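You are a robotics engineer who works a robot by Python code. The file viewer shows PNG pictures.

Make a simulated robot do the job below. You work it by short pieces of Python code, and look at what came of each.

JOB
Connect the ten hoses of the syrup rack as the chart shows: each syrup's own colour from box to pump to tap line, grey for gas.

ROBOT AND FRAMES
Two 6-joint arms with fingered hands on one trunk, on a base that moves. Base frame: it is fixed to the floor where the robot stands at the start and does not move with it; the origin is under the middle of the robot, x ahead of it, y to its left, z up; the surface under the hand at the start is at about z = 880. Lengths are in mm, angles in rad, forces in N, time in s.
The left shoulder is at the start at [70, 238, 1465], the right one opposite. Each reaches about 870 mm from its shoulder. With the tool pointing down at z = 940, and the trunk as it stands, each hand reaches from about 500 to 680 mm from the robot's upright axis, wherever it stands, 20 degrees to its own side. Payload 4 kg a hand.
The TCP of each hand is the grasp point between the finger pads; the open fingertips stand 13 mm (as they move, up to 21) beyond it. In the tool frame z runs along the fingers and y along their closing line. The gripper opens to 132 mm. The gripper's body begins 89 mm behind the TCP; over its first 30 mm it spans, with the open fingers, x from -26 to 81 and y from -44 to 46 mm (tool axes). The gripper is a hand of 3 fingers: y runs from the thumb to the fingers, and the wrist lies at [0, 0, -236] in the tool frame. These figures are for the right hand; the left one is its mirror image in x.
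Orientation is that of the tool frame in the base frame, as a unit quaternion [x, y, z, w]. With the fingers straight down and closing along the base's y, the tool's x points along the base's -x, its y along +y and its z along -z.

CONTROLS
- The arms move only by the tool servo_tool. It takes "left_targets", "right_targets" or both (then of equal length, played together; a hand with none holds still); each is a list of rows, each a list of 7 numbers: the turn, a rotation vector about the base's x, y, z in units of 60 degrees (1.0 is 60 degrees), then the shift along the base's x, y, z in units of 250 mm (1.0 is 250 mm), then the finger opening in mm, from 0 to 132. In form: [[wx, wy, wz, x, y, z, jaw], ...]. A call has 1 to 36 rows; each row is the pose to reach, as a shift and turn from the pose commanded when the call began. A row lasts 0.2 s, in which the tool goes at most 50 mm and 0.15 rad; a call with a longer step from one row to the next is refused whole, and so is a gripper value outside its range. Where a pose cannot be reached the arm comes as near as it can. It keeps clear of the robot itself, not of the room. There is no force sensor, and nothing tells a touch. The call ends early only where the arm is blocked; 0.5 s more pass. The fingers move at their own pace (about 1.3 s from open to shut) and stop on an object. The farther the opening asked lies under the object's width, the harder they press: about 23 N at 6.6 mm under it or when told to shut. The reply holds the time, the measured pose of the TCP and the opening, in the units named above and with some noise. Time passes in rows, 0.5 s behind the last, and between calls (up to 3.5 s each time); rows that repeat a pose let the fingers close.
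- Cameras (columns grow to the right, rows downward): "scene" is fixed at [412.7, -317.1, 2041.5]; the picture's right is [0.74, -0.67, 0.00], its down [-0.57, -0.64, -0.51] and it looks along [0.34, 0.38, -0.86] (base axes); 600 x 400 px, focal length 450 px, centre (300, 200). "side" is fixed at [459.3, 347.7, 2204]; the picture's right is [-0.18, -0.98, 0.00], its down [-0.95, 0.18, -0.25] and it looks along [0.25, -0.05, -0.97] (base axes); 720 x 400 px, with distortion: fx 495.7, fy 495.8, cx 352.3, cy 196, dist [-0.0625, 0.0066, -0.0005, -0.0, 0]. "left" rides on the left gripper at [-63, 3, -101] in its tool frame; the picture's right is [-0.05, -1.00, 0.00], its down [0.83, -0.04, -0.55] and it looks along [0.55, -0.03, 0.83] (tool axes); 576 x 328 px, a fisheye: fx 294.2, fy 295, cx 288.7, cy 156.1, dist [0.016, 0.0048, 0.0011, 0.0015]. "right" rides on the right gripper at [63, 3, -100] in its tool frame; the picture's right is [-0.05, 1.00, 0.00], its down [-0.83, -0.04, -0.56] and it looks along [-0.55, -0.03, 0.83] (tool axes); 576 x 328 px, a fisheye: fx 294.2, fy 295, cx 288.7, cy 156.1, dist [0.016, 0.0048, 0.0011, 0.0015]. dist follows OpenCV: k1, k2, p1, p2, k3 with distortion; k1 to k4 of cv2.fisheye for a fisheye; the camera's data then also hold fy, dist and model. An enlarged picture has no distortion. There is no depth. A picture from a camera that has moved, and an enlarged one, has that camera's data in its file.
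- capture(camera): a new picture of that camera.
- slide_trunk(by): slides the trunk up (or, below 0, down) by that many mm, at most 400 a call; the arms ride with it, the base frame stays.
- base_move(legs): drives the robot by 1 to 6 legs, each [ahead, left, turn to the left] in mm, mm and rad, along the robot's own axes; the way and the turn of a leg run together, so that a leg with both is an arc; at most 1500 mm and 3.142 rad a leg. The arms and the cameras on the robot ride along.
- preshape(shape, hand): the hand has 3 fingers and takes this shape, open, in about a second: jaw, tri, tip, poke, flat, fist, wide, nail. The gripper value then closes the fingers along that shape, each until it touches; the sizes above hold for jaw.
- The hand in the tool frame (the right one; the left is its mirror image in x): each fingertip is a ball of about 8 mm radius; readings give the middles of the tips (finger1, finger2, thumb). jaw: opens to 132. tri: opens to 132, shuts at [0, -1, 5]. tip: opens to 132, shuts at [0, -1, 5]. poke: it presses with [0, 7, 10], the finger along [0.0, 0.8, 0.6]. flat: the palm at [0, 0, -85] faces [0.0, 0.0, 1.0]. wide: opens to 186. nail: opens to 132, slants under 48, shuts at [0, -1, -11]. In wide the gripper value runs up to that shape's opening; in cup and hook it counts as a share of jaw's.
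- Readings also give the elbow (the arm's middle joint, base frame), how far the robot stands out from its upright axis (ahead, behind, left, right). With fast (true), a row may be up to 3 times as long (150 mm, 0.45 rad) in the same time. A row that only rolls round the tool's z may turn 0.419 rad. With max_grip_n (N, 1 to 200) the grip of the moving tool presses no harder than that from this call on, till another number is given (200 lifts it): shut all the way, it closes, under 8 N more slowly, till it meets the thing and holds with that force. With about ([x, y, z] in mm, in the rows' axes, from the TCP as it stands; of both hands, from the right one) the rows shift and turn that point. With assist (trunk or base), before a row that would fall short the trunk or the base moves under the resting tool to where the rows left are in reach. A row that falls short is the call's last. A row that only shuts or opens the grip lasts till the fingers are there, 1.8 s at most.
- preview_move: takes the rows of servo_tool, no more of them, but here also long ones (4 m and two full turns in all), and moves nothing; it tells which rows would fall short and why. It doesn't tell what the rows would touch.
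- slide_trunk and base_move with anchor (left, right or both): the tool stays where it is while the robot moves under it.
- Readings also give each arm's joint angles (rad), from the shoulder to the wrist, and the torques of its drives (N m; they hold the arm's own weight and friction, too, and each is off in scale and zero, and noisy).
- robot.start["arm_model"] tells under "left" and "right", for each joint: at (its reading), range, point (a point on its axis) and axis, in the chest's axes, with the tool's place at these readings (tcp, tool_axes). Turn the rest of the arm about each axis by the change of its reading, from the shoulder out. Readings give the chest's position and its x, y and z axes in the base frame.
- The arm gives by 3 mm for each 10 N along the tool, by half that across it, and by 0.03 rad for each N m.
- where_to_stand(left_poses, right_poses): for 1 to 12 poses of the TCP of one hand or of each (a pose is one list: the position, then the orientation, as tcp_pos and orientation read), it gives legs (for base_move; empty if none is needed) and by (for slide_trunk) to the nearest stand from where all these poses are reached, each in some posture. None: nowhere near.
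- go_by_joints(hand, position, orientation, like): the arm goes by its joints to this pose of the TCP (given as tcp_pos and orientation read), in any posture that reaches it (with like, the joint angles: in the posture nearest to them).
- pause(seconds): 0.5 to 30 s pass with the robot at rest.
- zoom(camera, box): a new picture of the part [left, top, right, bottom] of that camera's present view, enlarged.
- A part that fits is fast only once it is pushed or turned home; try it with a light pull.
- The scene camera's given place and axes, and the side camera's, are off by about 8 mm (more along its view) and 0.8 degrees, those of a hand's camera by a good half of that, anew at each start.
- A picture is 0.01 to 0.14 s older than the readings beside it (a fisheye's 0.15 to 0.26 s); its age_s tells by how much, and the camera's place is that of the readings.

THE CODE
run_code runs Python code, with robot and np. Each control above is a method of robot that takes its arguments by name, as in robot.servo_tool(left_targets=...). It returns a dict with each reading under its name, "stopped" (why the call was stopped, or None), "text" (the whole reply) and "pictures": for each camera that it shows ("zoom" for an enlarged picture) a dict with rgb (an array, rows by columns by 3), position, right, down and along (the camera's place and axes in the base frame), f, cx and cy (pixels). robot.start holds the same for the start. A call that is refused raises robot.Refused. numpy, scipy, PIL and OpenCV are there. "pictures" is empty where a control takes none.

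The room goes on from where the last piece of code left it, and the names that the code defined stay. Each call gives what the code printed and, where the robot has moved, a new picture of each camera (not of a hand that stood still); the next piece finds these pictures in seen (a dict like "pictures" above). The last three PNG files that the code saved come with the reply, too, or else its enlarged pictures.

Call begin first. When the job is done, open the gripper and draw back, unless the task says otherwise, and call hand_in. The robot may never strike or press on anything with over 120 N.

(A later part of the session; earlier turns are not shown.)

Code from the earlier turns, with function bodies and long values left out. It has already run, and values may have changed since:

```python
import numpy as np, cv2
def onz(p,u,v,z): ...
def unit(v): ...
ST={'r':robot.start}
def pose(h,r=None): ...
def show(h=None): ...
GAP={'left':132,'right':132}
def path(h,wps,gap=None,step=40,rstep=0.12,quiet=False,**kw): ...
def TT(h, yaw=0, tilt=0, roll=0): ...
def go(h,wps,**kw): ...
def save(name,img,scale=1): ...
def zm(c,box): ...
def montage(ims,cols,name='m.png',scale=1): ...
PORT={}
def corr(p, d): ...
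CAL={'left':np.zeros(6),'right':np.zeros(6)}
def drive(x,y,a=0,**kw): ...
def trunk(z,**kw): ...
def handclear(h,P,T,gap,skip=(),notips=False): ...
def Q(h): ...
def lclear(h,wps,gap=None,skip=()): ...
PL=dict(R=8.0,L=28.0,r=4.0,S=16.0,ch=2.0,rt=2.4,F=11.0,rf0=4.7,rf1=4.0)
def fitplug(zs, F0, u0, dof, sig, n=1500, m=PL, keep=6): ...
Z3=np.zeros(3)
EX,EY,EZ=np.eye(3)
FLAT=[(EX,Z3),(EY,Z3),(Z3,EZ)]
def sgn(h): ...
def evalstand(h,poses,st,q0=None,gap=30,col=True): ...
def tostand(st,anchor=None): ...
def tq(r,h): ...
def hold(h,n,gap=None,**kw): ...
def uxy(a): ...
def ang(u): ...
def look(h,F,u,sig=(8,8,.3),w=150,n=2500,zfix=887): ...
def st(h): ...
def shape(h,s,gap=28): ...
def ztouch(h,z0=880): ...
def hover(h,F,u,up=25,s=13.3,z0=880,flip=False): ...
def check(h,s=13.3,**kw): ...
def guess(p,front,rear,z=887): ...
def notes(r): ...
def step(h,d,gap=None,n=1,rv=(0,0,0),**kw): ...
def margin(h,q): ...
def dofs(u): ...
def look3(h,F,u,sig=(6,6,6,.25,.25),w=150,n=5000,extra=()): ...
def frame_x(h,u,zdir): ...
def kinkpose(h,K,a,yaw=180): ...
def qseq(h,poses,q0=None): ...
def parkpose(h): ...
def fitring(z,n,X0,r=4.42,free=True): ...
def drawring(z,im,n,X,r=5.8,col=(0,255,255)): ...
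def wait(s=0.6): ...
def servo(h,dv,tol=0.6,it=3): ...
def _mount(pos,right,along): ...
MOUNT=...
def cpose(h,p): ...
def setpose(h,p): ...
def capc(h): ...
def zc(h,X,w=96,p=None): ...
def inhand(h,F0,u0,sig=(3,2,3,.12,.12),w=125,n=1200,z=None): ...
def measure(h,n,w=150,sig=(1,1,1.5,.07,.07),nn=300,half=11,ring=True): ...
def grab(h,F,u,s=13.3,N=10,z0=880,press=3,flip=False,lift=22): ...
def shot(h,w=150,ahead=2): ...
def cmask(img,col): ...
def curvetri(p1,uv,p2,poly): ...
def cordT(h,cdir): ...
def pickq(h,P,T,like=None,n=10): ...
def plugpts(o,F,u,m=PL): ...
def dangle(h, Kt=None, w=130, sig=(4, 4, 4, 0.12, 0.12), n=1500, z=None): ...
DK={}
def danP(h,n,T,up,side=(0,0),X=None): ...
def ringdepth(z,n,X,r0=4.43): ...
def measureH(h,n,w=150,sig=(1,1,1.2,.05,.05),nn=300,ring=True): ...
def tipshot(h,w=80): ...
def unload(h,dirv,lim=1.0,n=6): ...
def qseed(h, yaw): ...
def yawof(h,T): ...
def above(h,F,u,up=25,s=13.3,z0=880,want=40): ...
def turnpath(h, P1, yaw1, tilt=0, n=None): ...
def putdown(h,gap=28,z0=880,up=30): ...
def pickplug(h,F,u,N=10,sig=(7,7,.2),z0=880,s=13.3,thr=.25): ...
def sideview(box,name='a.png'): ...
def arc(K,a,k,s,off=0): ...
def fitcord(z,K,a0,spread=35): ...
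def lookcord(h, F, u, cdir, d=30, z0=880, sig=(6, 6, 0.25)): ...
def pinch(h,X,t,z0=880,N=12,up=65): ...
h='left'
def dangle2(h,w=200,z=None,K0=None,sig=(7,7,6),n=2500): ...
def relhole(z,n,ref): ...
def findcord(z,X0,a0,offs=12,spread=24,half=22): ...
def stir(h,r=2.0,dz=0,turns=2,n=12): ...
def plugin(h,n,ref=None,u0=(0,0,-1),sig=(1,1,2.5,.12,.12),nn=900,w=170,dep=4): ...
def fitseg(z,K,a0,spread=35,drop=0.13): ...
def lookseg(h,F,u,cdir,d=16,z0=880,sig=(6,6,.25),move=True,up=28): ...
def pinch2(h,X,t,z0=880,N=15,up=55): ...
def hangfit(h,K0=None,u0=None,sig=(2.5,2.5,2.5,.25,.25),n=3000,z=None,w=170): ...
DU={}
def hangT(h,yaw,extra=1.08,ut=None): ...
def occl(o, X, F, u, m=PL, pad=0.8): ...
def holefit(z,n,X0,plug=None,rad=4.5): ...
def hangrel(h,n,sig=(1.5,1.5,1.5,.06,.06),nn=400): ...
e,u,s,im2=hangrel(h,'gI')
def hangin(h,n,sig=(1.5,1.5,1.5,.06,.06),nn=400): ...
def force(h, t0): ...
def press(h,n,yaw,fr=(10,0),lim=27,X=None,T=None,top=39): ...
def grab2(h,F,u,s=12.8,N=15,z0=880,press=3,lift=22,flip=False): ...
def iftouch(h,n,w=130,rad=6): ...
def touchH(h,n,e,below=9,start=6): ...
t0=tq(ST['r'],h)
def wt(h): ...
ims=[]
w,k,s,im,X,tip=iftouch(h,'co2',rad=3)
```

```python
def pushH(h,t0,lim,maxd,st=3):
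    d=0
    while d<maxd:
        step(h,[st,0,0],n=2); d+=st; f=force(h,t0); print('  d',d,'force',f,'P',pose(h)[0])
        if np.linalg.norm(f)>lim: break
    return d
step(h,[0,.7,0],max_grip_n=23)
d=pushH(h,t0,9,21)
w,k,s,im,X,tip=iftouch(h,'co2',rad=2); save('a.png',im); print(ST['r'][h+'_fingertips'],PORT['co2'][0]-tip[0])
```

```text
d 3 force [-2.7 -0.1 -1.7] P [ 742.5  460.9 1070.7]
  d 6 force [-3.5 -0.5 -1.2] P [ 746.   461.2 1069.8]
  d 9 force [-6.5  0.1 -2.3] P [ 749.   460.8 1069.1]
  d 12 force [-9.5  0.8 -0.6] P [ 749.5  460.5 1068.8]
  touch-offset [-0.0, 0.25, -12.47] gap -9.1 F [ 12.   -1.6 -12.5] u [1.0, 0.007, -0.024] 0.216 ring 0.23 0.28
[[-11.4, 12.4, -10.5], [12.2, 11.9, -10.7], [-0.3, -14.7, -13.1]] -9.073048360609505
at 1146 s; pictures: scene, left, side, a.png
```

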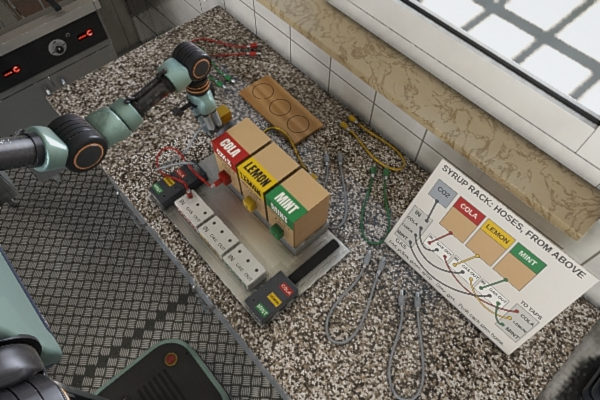

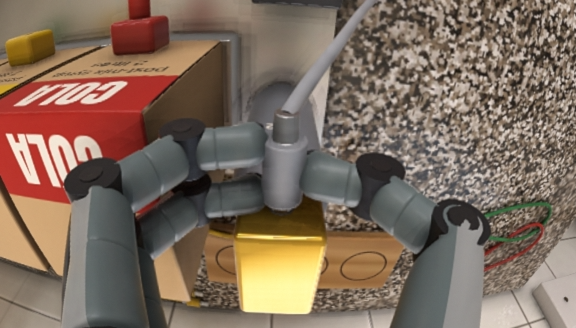

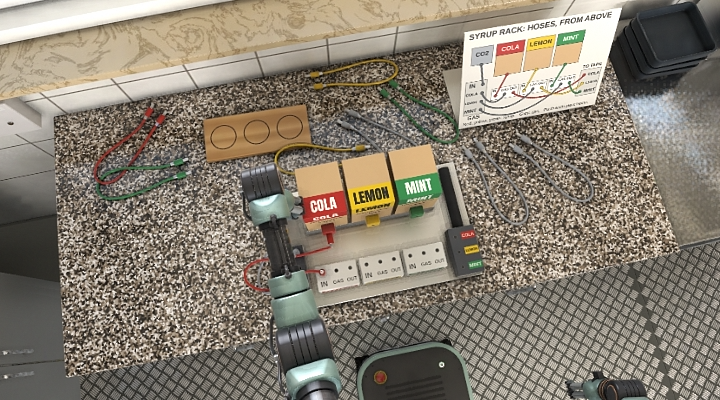

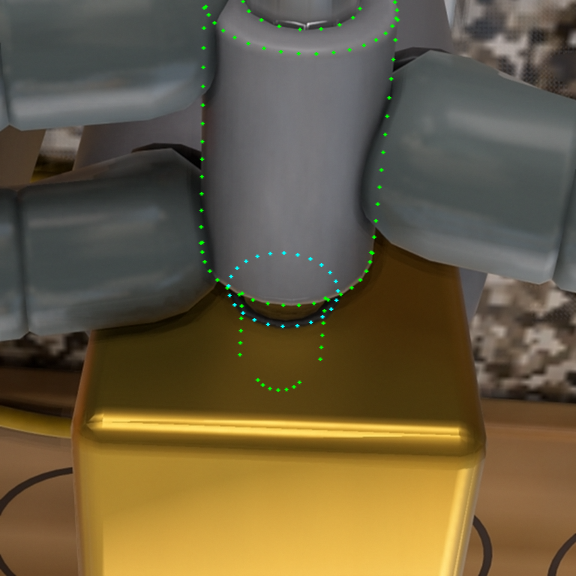

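```python
def relax(h,t0,dirv,lim=1.5,st=2.5,n=12):
    dirv=np.array(dirv,float)
    for i in range(n):
        f=force(h,t0)@dirv
        if f<lim: break
        step(h,dirv*min(max(f*.5,1.2),6),n=2)
    print('relaxed',force(h,t0))
relax(h,t0,[-1,0,0]); hold(h,2,gap=22); step(h,[-10,0,0],n=3); r=hold(h,5,gap=0,max_grip_n=23); print(r[h+'_fingertips'])
d=pushH(h,t0,22,39,st=4)
z=zc(h,PORT['co2']-[10,0,0],130); save('a.png',z['rgb']); print(ST['r'][h+'_fingertips'])
F,u,sc=fitplug(z,PORT['co2']-[.5,0,0],[1,0,0],dofs(EX),(1.5,1,1,.03,.03),n=400); print(F-PORT['co2'],u,sc)
```

```text
relaxed [ 2.1 -0.2 -0. ]
[[-12.0, 6.8, -11.5], [12.1, 12.5, -11.9], [0.3, -15.7, -11.8]]
  d 4 force [-6.4  0.6  0.9] P [ 736.7  460.3 1070.3]
  d 8 force [-12.    0.4   0.5] P [ 738.1  461.1 1070.2]
  d 12 force [-15.4   1.1   1.5] P [ 738.9  460.6 1070.6]
  d 16 force [-17.    0.3   2.6] P [ 744.2  461.7 1068.9]
  d 20 force [-20.8   0.2   3.1] P [ 744.9  461.7 1070.8]
  d 24 force [-24.5  -0.5   3.7] P [ 746.5  461.1 1071.8]
[[-12.4, 8.4, -10.3], [12.1, 12.5, -11.9], [-0.5, -15.0, -12.1]]
[0.8 0.3 0.4] [1. 0. 0.] 0.165
at 1156 s; pictures: scene, left, side, a.png
```

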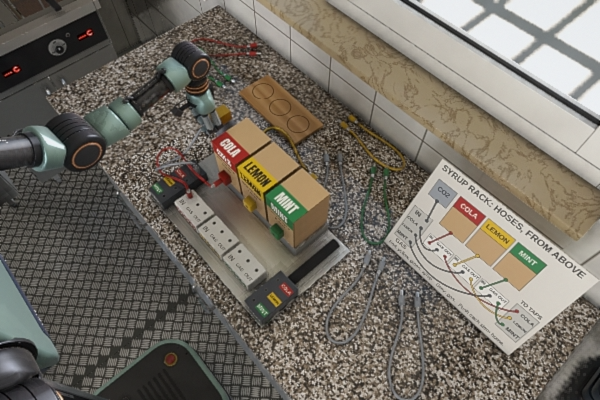

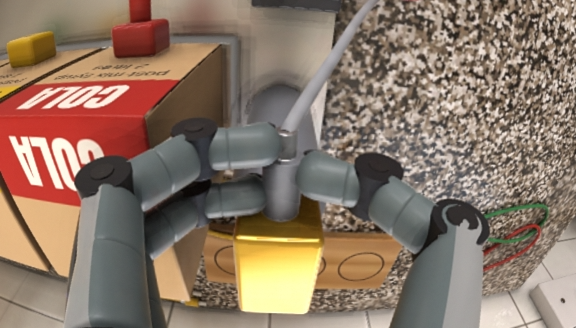

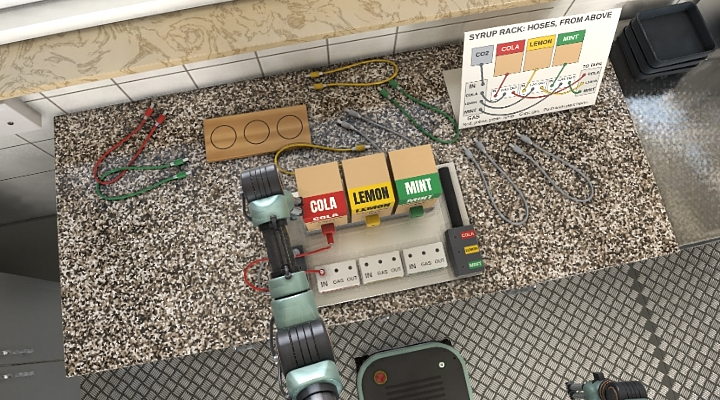

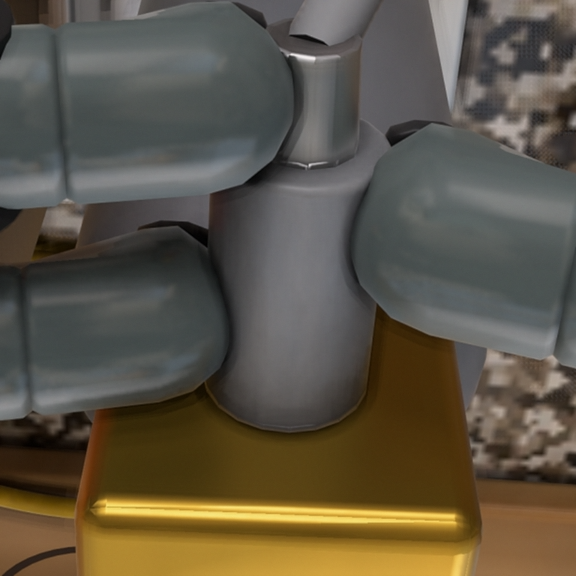

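```python
relax(h,t0,[-1,0,0]); hold(h,3,gap=34); step(h,[-4,0,45],n=5)
T=TT(h,-60,25); P=np.array([766,580,1170.])-T@MOUNT[h][0]; print(P,handclear(h,P,T,34))
capc(h); go(h,[([720,520,1120],TT(h,-20,10))]); 
drive(190,280,0)
capc(h); go(h,[(P+[0,0,0],T)]); wait()
z=zc(h,PORT['co2']-[8,0,0],96); z2=zc(h,PORT['gI']+[0,0,8],96); montage([z['rgb'],z2['rgb']],2,'a.png'); print(z['position'])
```

```text
relaxed [-0.9  0.4  2.2]
[ 818.2  495.2 1106.5] (-6.5, 'co2', [-12.0, 25.0, 4.0])
base [190.6, 280.1, 0.005] None
[ 765.2  580.3 1167.8]
at 1167 s; pictures: scene, right, left, side, a.png
```

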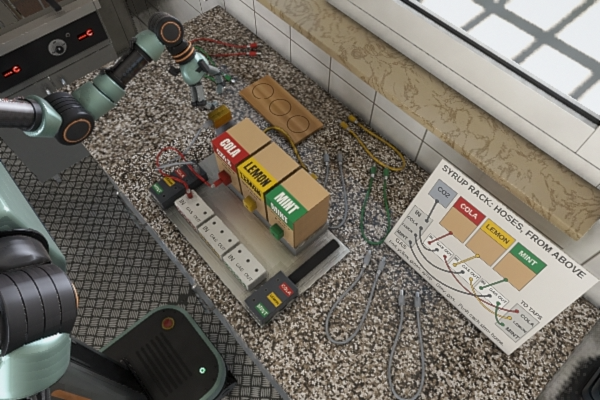

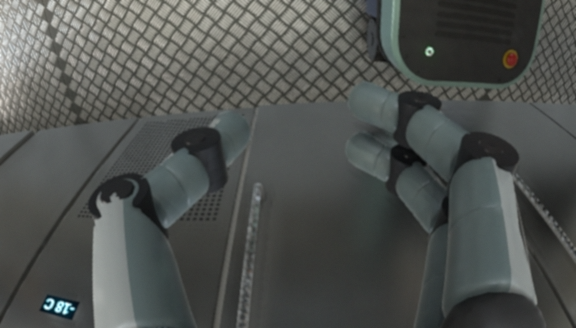

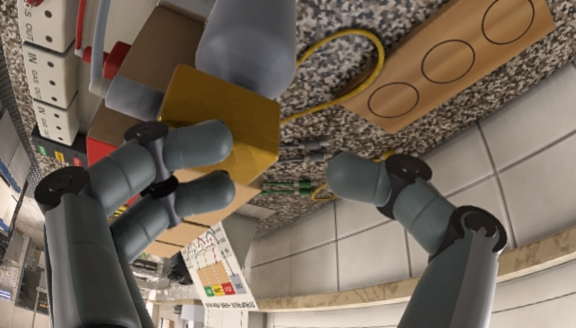

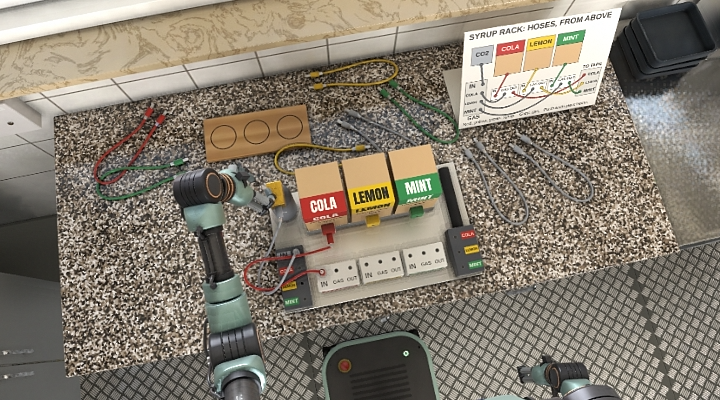

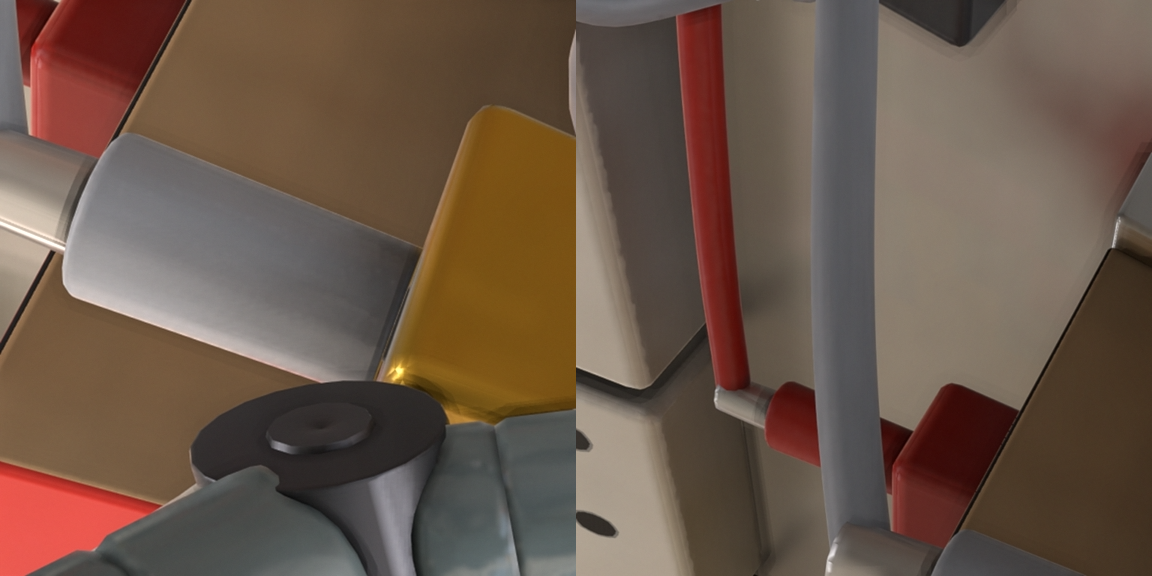

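```python
def safe(h,wps,minc=8,skip=(),**kw):
    c=lclear(h,wps,kw.get('gap'),skip)
    if c[0]<minc and c[0]<handclear(h,*pose(h),GAP[h],skip)[0]-.5: raise RuntimeError('too close %s'%(c,))
    return go(h,wps,**kw)
P0,T0=pose(h); go(h,[(P0+[-10,60,15],T0)])
safe(h,[([640,620,1080],TT(h,-65,25))]); wait()
p=capc(h); save('a.png',p['rgb'],2)
zs=sideview([220,190,380,340],'b.png')
zz=corr(zm('scene',[120,110,270,230]),CAL['scene']); save('c.png',zz['rgb'])
```

```text
at 1170 s; pictures: scene, left, side, a.png, b.png, c.png
```

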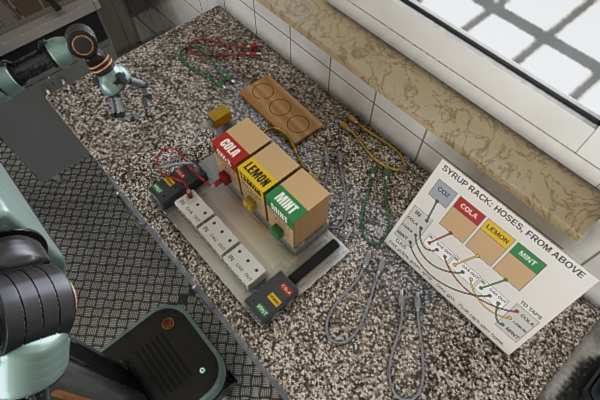

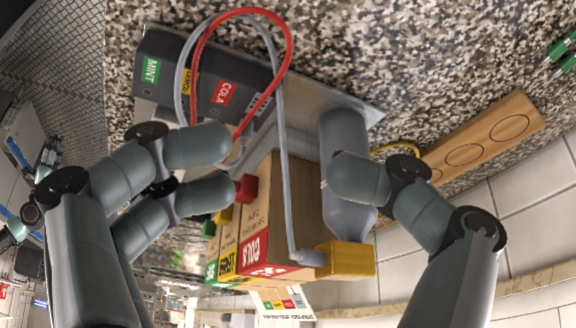

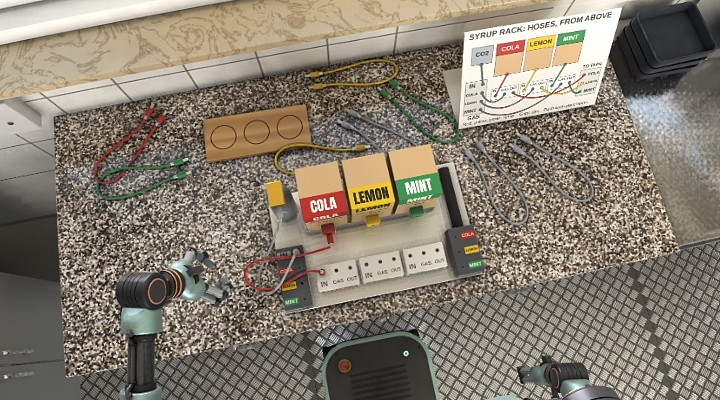

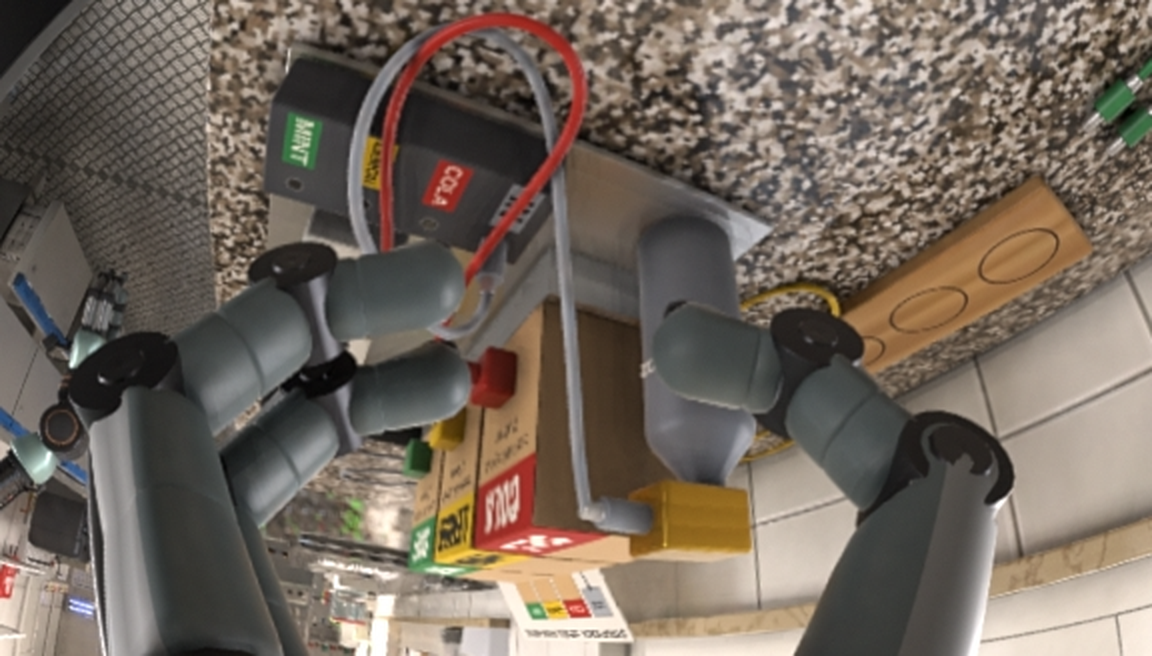

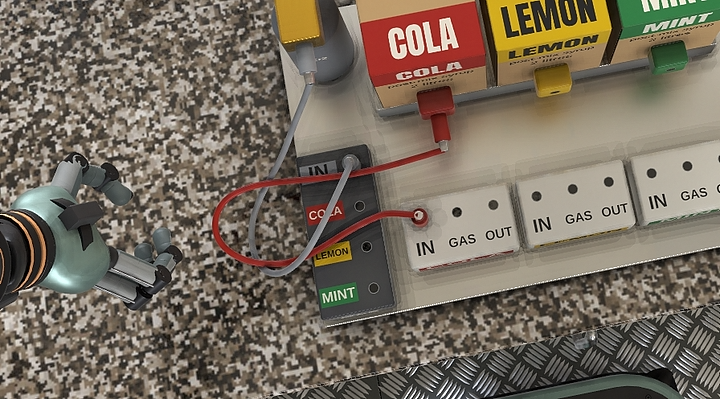

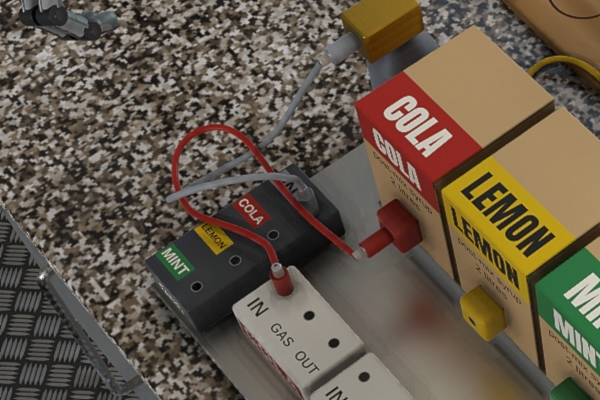

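```python
zs=sideview([440,110,620,240],'b.png')
safe(h,[([600,620,1090],TT(h,0,20))]); 
for by in (-330,-400):
  for zz in (1400,1340,1280):
    Pq,Tq=hover(h,np.array([805,-75,888.]),uxy(195),0,0); print(by,zz,evalstand(h,[(Pq,Tq),(Pq+[0,0,60],Tq)],[215,by,0,zz],qseed(h,195)))
print(ST['r']['stands out'])
drive(190,-340,0)
```

```text
-330 1400 (np.float64(0.15408664365477964), [array([ 0.6,  0. ,  0. ,  0.9,  0. , -1.5,  1.8]), array([ 0.6,  0. ,  0. ,  1.1,  0. , -1.7,  1.8])])
-330 1340 (np.float64(0.11540754686166999), [array([ 0.6,  0. ,  0. ,  1.1,  0. , -1.7,  1.8]), array([ 0.6,  0. ,  0. ,  1.2,  0. , -1.9,  1.8])])
-330 1280 (np.float64(-1.1264353339167938), None)
-400 1400 (np.float64(0.28072724907957824), [array([ 0.6,  0.2,  0. ,  0.8,  0.1, -1.5,  1.7]), array([ 0.6,  0.2,  0. ,  1.1,  0.1, -1.7,  1.7])])
-400 1340 (np.float64(0.14014834228023032), [array([ 0.6,  0.2,  0. ,  1.1,  0.1, -1.7,  1.7]), array([ 0.7,  0.2,  0. ,  1.2,  0.2, -1.9,  1.8])])
-400 1280 (np.float64(-1.038139913829356), None)
[432.0, 255.0, 548.0, 487.0]
base [188.8, -333.4, 0.01] None
at 1176 s; pictures: scene, right, left, side, b.png
```

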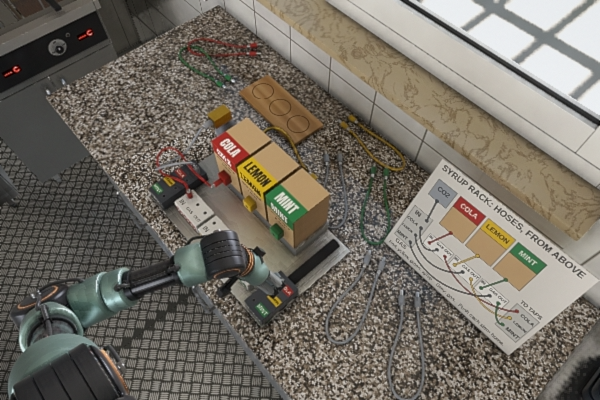

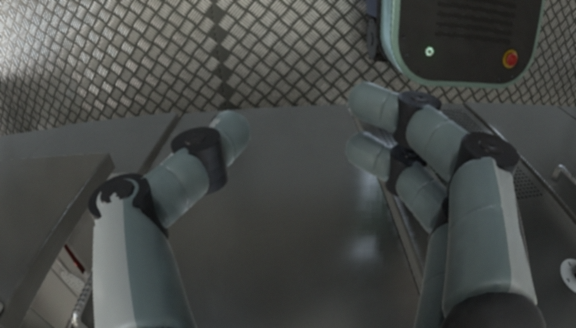

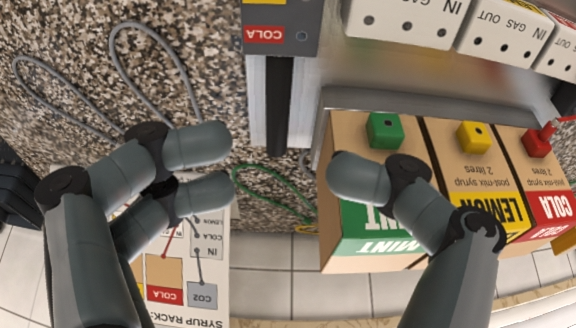

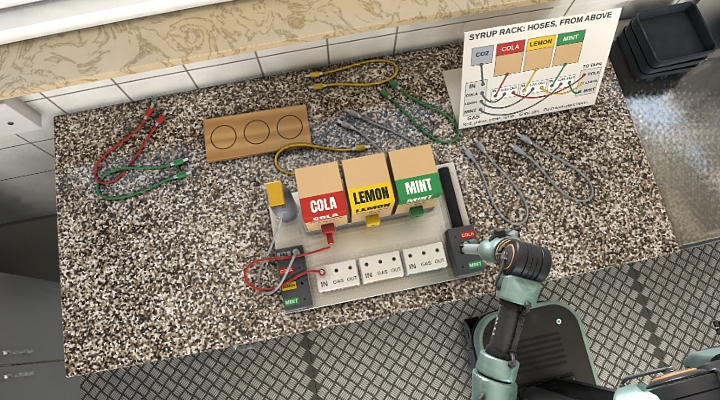

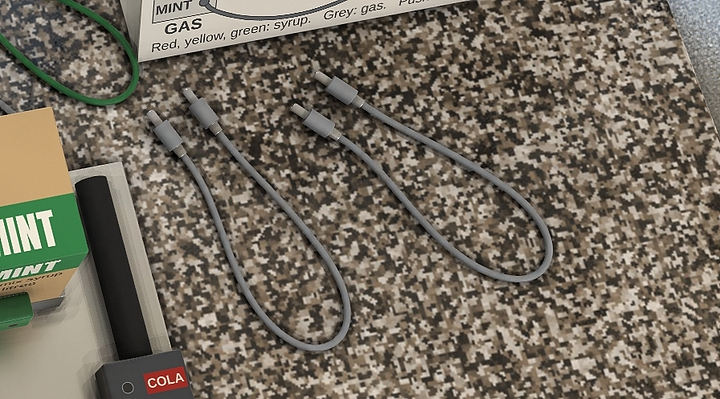

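```python
F0,u0=guess(zs,(160,126),(181,151),888); cd=unit((onz(zs,198,182,884)-onz(zs,183,153,888))*[1,1,0]); print(F0,ang(u0),ang(cd))
shape(h,'nail',17)
safe(h,[([690,-50,1030],TT(h,0,0))]); drive(215,-400,0); 
capc(h); safe(h,turnpath(h,[760,-110,1020],(0,200))); trunk(1400)
X,t,sc,im,F,u=lookseg(h,F0,u0,cd,sig=(7,7,.2)); save('a.png',im); show(h)
```

```text
[885.4 -67.2 888. ] 25.47266798268306 -164.7850716941266
!! left stopped None err [-1.1 -6.7 -0.3] 0.006
["left joints allow a turn about the tool's z of: [1.396, -4.538]"]
Traceback (most recent call last):
  File "code170", line 3, in <module>
    safe(h,[([690,-50,1030],TT(h,0,0))]); drive(215,-400,0);
    ~~~~^^^^^^^^^^^^^^^^^^^^^^^^^^^^^^^^
  File "code168", line 4, in safe
    return go(h,wps,**kw)
RuntimeError: move fell short
at 1179 s; pictures: scene, left, side
```

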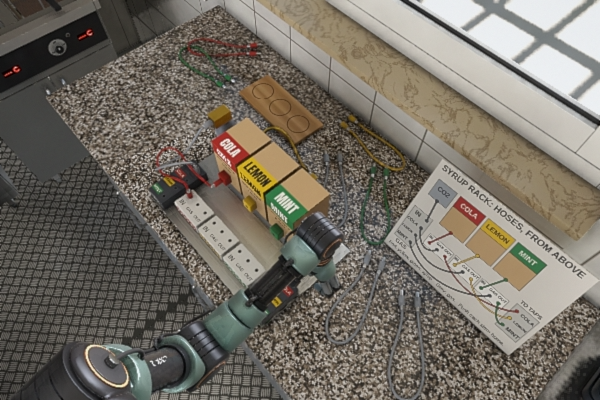

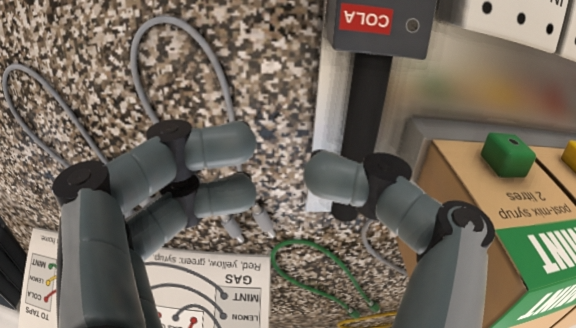

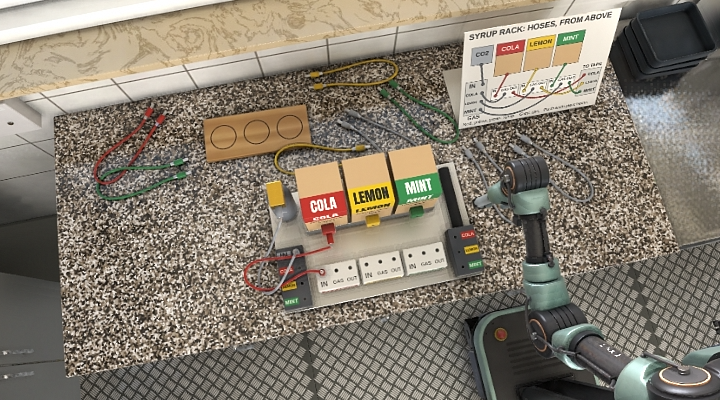

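```python
Pq,Tq=hover(h,np.array([836,-88,888.]),uxy(197),0,0)
for zz in (1380,1350,1320): print(zz,evalstand(h,[(Pq,Tq),(Pq+[0,0,70],Tq)],[220,-400,0,zz],qseed(h,195)))
drive(220,-400,0); wait()
capc(h); safe(h,turnpath(h,[790,-110,1060],(0,200))); trunk(1360)
X,t,sc,im,F,u=lookseg(h,F0,u0,cd,sig=(7,7,.2)); save('a.png',im); show(h)
```

```text
1380 (np.float64(0.2507786977116203), [array([ 0.8,  0.1,  0. ,  0.7,  0.1, -1.5,  1.8]), array([ 0.7,  0.1,  0. ,  1. ,  0.1, -1.7,  1.8])])
1350 (np.float64(0.20291277984122802), [array([ 0.7,  0.1,  0. ,  0.8,  0.1, -1.6,  1.8]), array([ 0.7,  0.2,  0. ,  1.1,  0.1, -1.8,  1.8])])
1320 (np.float64(0.12386692853394732), [array([ 0.7,  0.1,  0. ,  0.9,  0.1, -1.7,  1.8]), array([ 0.8,  0.2,  0. ,  1.1,  0.1, -1.9,  1.8])])
base [221.5, -400.0, 0.006] None
seg: F [882.1 -65.2 888. ] 26 0.34 pinch [834.8 -86.8 888. ] -160 0.49 bend 6
left P [835.6 -87.7 906.2] x [-0.965, -0.26, -0.01] z [0.009, 0.004, -1.0] gap 16.7 q [0.71, 0.13, 0.0, 0.96, 0.09, -1.67, 1.75]
base [221.3, -399.6, 0.006] chest [222.2, -400.5, 1359.3] t 1192.6 stopped None
at 1193 s; pictures: scene, right, left, side, a.png
```

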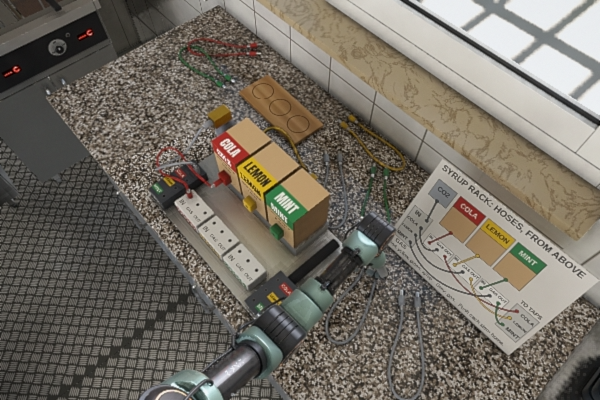

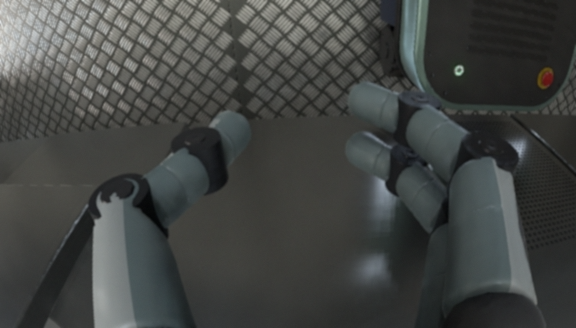

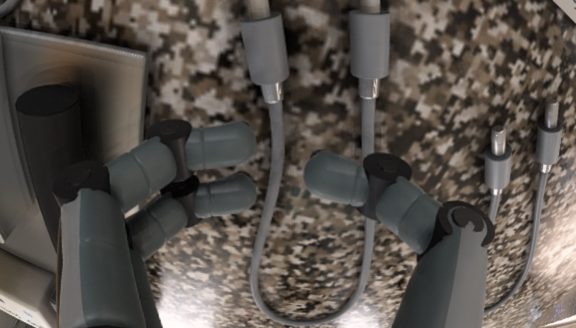

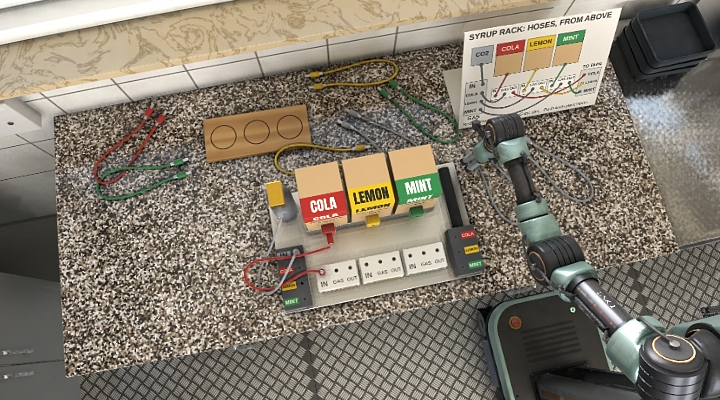

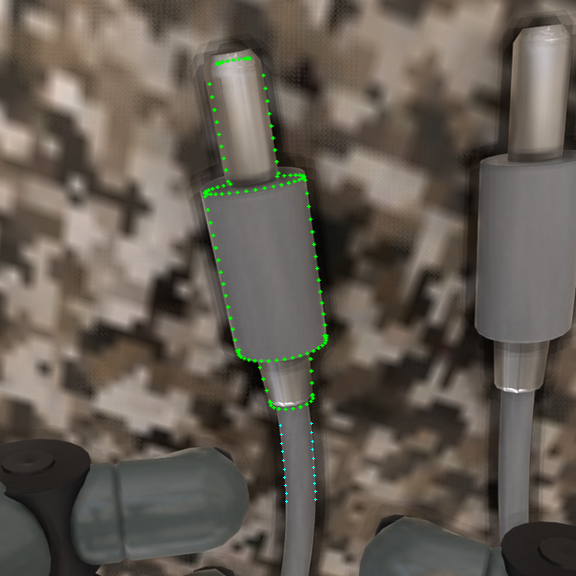

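```python
def pinch3(h,F,u,t,d=17,z0=880,N=15,up=55,press=3.5):
    LL=PL['L']+PL['F']; P,T=hover(h,F-LL*u+d*t,t,0,0,z0)
    go(h,[(P+[0,0,8],T)],step=8); wait(.5)
    z=zc(h,F-24*u,200); v=unit(F-LL*u-z['position'])
    F2,u2,sc=fitplug(z,F,u,FLAT+[(v,Z3),(Z3,np.cross(u,EZ))],(1.5,1.5,.03,2.5,.04),n=500,keep=4); K=F2-LL*u2
    Kk,t2,s2,pp=fitseg(z,K,ang(t),spread=10)
    if sc>.25 and s2>.25: P,T=hover(h,Kk+d*t2,t2,0,0,z0)
    print('refit',F2-F,'K',K,round(sc,2),round(s2,2),'fix',P-pose(h)[0])
    path(h,[(P+[0,0,5],T),(P-[0,0,press],T)],step=5)
    r=hold(h,6,gap=0,max_grip_n=N); r=step(h,[0,0,22],n=3); r=step(h,[0,0,up],n=5); print(r[h+'_fingertips']); wait(1.5)
    DK[h]=np.array([-d*sgn(h),-3,-15.]); DU[h]=np.array([-.05*sgn(h),-.15,1])
    P,T=pose(h); return hangfit(h,u0=T@DU[h],sig=(2.5,2,3,.25,.25),n=3000)
tip,u,s,im,z=pinch3(h,F,u,t); save('a.png',im)
```

```text
refit [ 2.3 -1.4  2. ] K [851.9 -82.1 888.7] 0.43 0.44 fix [ 1.7 -0.1 -4.1]
[[-11.8, 5.3, -10.2], [11.4, 6.0, -10.1], [0.1, -10.9, -11.1]]
hang K [-18.4  -4.2 -14.3] u tool [-0.292, -0.079, 0.953] tip [870.6 -83.7 914.2] lean [17.4  1.4] 0.142
at 1203 s; pictures: scene, left, side, a.png
```

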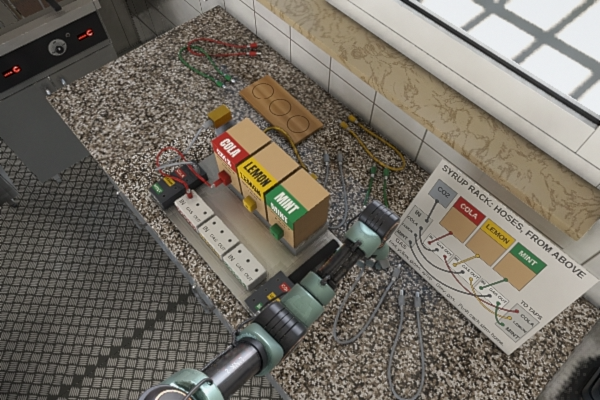

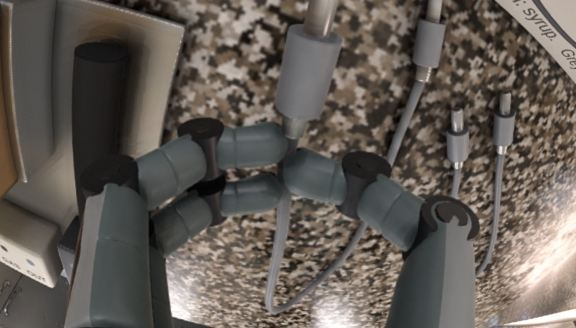

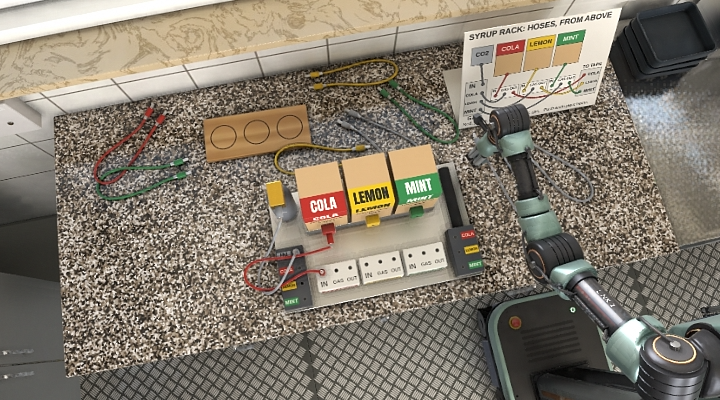

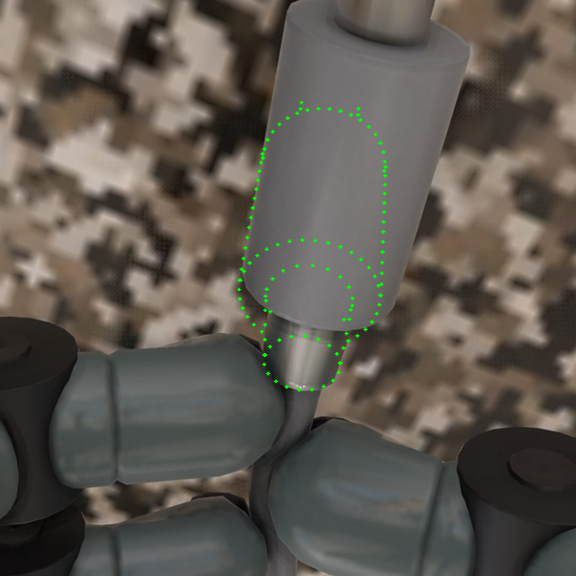

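```python
step(h,[0,0,-15],n=2)
Fh,uh,sc,im0,z=inhand(h,[-51,-9,-27],unit([-1,-.15,-.35]),sig=(3,3,4,.15,.15),w=200,n=2500); print(Fh,uh,sc,'K',Fh-36*uh)
ims=[im0]
for N in (6,3):
    r=hold(h,5,gap=0,max_grip_n=N); print(r[h+'_fingertips']); p=capc(h); ims.append(p['rgb'])
r=hold(h,3,gap=0,max_grip_n=12)
montage([ims[0],np.vstack(ims[1:])],2,'a.png')
```

```text
[-50.9  -8.8 -14.2] [-1.  -0.1 -0.1] 0.311 K [-15.5  -4.2  -9.6]
[[-11.7, 5.9, -10.0], [11.4, 6.0, -10.1], [-0.7, -11.2, -11.2]]
[[-11.7, 5.9, -10.0], [11.4, 6.0, -10.1], [-0.7, -11.2, -11.2]]
at 1209 s; pictures: scene, left, side, a.png
```

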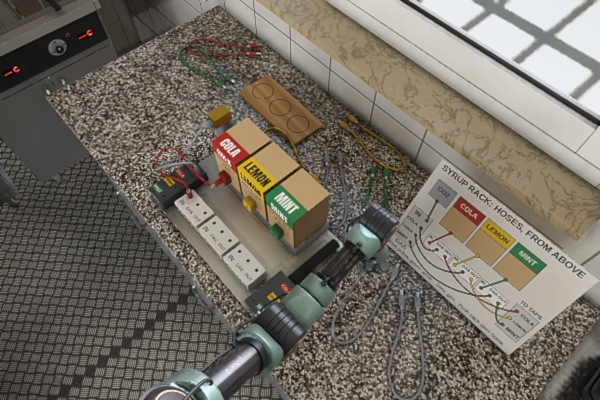

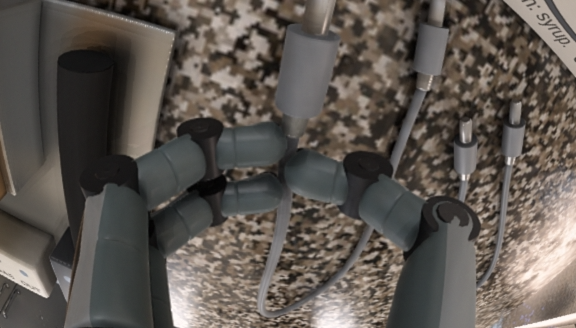

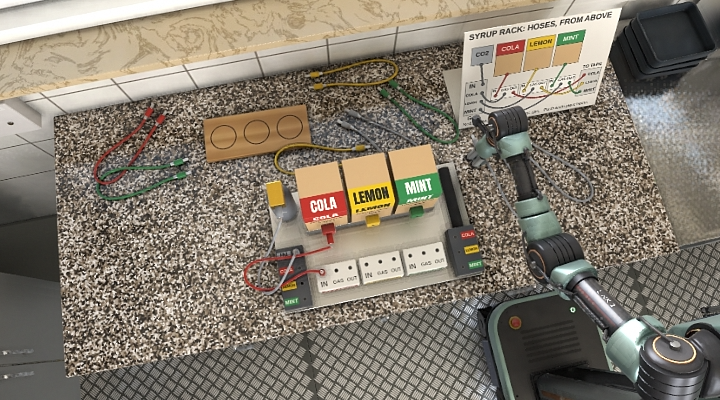

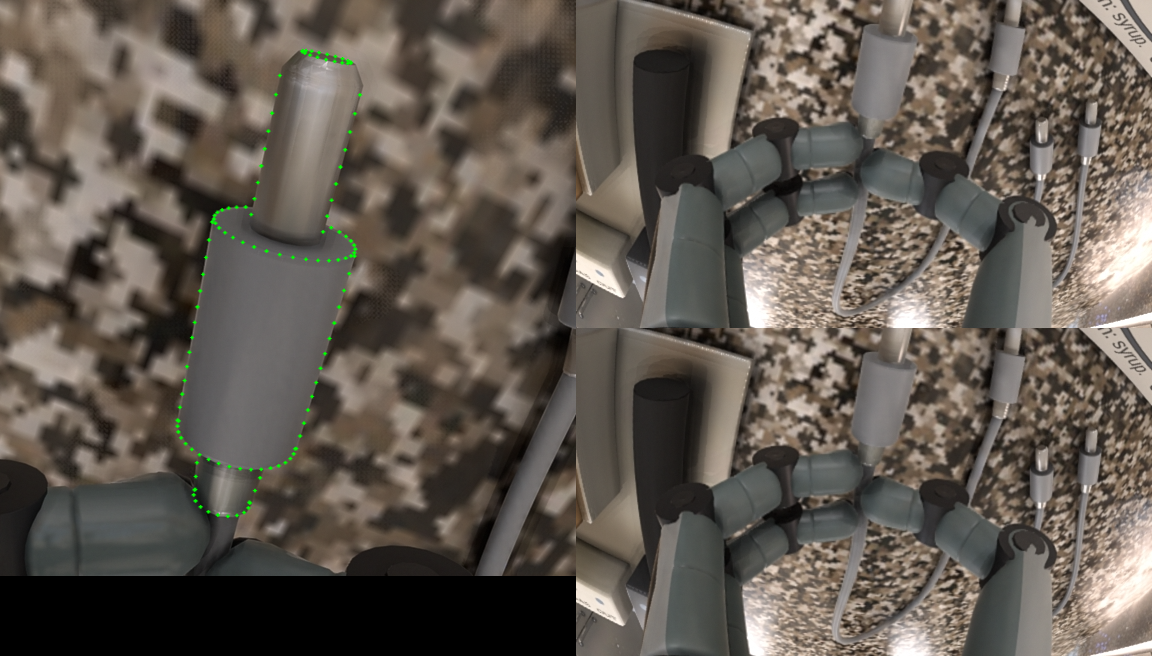

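```python
step(h,[0,0,15],n=2); trunk(1420)
capc(h); safe(h,[([720,-90,960],TT(h,190,0))],step=25)
Tp=TT(h,190,35)
Fw=Tp@(Fh+16*uh); print('tip rel',Fw, Tp@uh, Tp@MOUNT[h][0])
capc(h); safe(h,[([720,-90,935],Tp)],step=15)
zt=880+4-Fw[2]; print(zt, handclear(h,[720,-90,893],Tp,0,notips=True))
```

```text
tip rel [ 64.8   0.4 -24.9] [ 0.9  0.  -0.5] [106.9  21.7  45.2]
908.891265960824 (4.3, 'counter', [-12.0, 27.0, -10.0])
at 1216 s; pictures: scene, right, left, side
```

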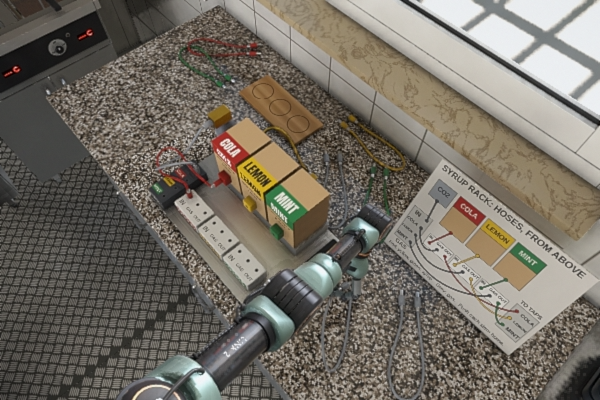

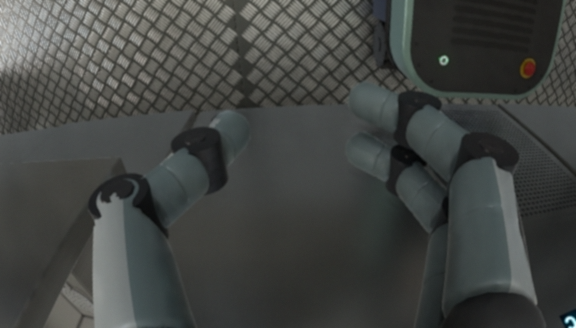

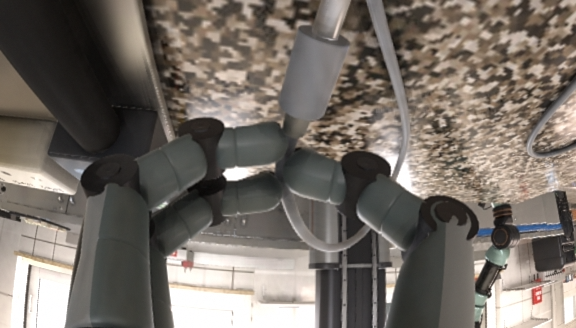

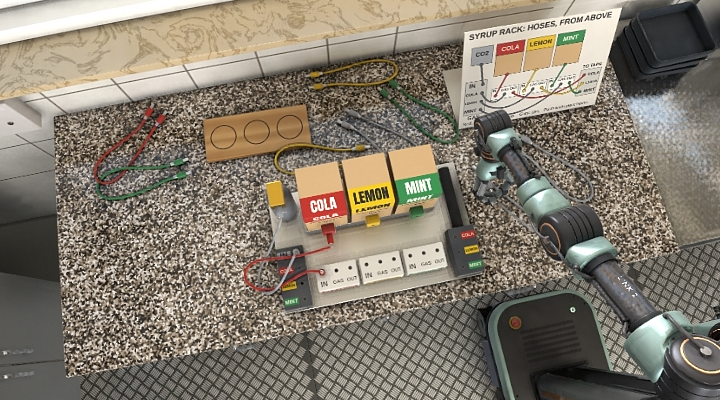

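```python
def cant(h,F0,u0,sig=(2,3,4,.12,.2)):
    wait(.5); F,u,sc,im,z=inhand(h,F0,unit(u0),sig=sig,w=200,n=1500); print('F',F,'u',u.round(2).tolist(),sc,'K',F-36*u); return F,u,im
F1,u1,i1=cant(h,Fh,uh)
path(h,[([720,-90,893],Tp)],step=8)
F2,u2,i2=cant(h,F1+[3,0,-10],u1+[0,0,-.3])
step(h,[0,0,45],n=5)
F3,u3,i3=cant(h,(F1+F2)/2,u1+u2)
montage([i1,i2,i3],3,'a.png',.7)
```

```text
F [-50.4 -11.5 -13.6] u [-0.97, -0.19, -0.13] 0.379 K [-15.4  -4.7  -8.9]
!! left stopped None err [-1.9  1.2 36.2] 0.023
['left hand out of reach, approached as far as the arm can: row 2 (row 2: the arm is stretched; short by 8.0 mm and 0.0 rad)', "left joints allow a turn about the tool's z of: [4.538, -1.396]"]
F [-50.6 -11.4 -13.8] u [-0.97, -0.19, -0.14] 0.307 K [-15.5  -4.6  -8.9]
STEP: None ['left hand out of reach, approached as far as the arm can: row 4 (row 4: joint 5 at its end (1 is at the shoulder); short by 7.0 mm and 0.0 rad)']
Traceback (most recent call last):
  File "code175", line 6, in <module>
    step(h,[0,0,45],n=5)
    ~~~~^^^^^^^^^^^^^^^^
RuntimeError: out of reach
at 1220 s; pictures: scene, left, side, 1658_zoom.png, 1662_zoom.png
```

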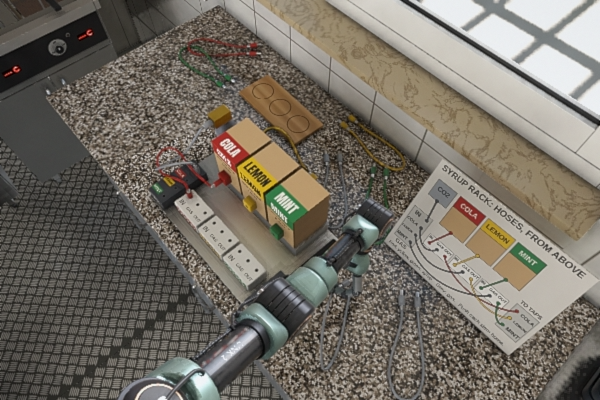

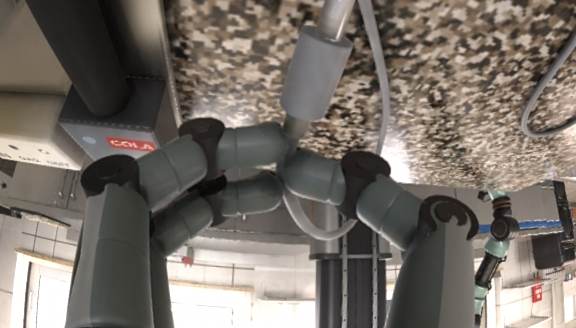

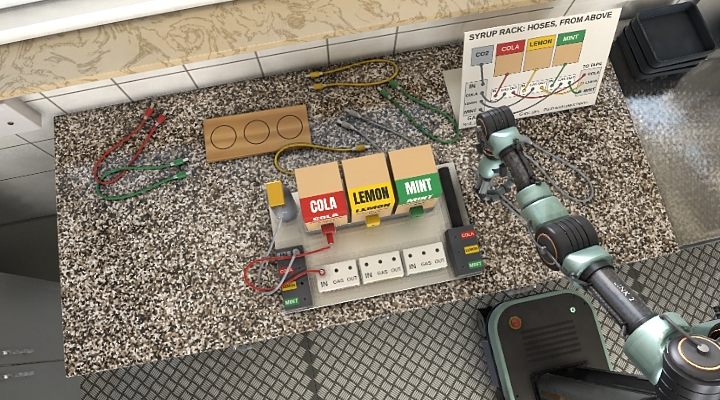

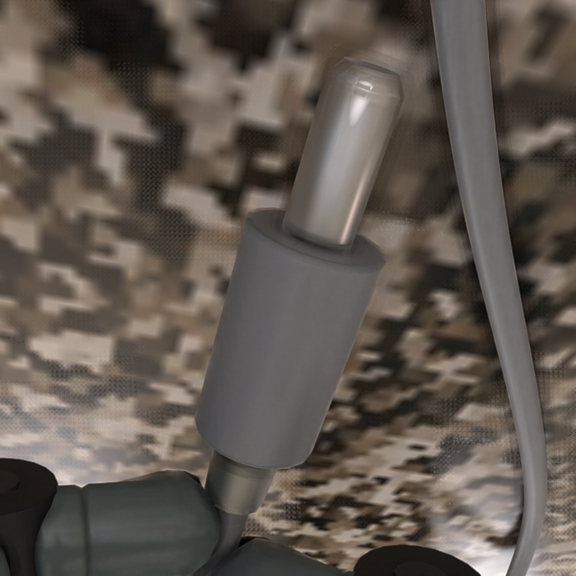

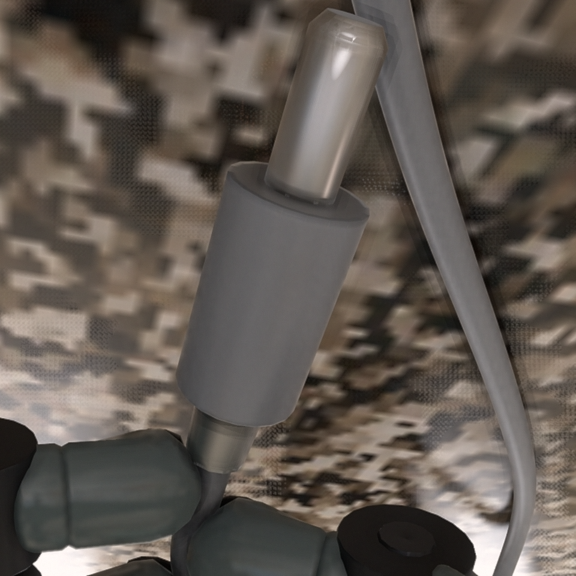

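```python
capc(h); safe(h,[([720,-90,940],TT(h,190,0))],step=20)
putdown(h,gap=18,up=28); wait()
P,T=pose(h); F0=P+T@F1; F0[2]=888; u0=unit((T@u1)*[1,1,0])
X,t,sc,im,F,u=lookseg(h,F0,u0,uxy(190),move=False,sig=(5,5,.2)); 
assert sc>.25
tip,u,s,im2,z=pinch3(h,F,u,t,d=19,N=5); montage([im,im2],2,'a.png',.8)
```

```text
PREVIEW: left hand would fall short: row 1, 2, 3 (row 1: joint 5 at its end (1 is at the shoulder); short by 6.0 mm and 0.192 rad; another posture of the arm reaches the last pose; with assist the robot looks for a place from which the rows are in reach)
Traceback (most recent call last):
  File "code176", line 1, in <module>
    capc(h); safe(h,[([720,-90,940],TT(h,190,0))],step=20)
             ~~~~^^^^^^^^^^^^^^^^^^^^^^^^^^^^^^^^^^^^^^^^^
  File "code168", line 4, in safe
    return go(h,wps,**kw)
RuntimeError: preview fails
at 1220 s; pictures: scene, side
```

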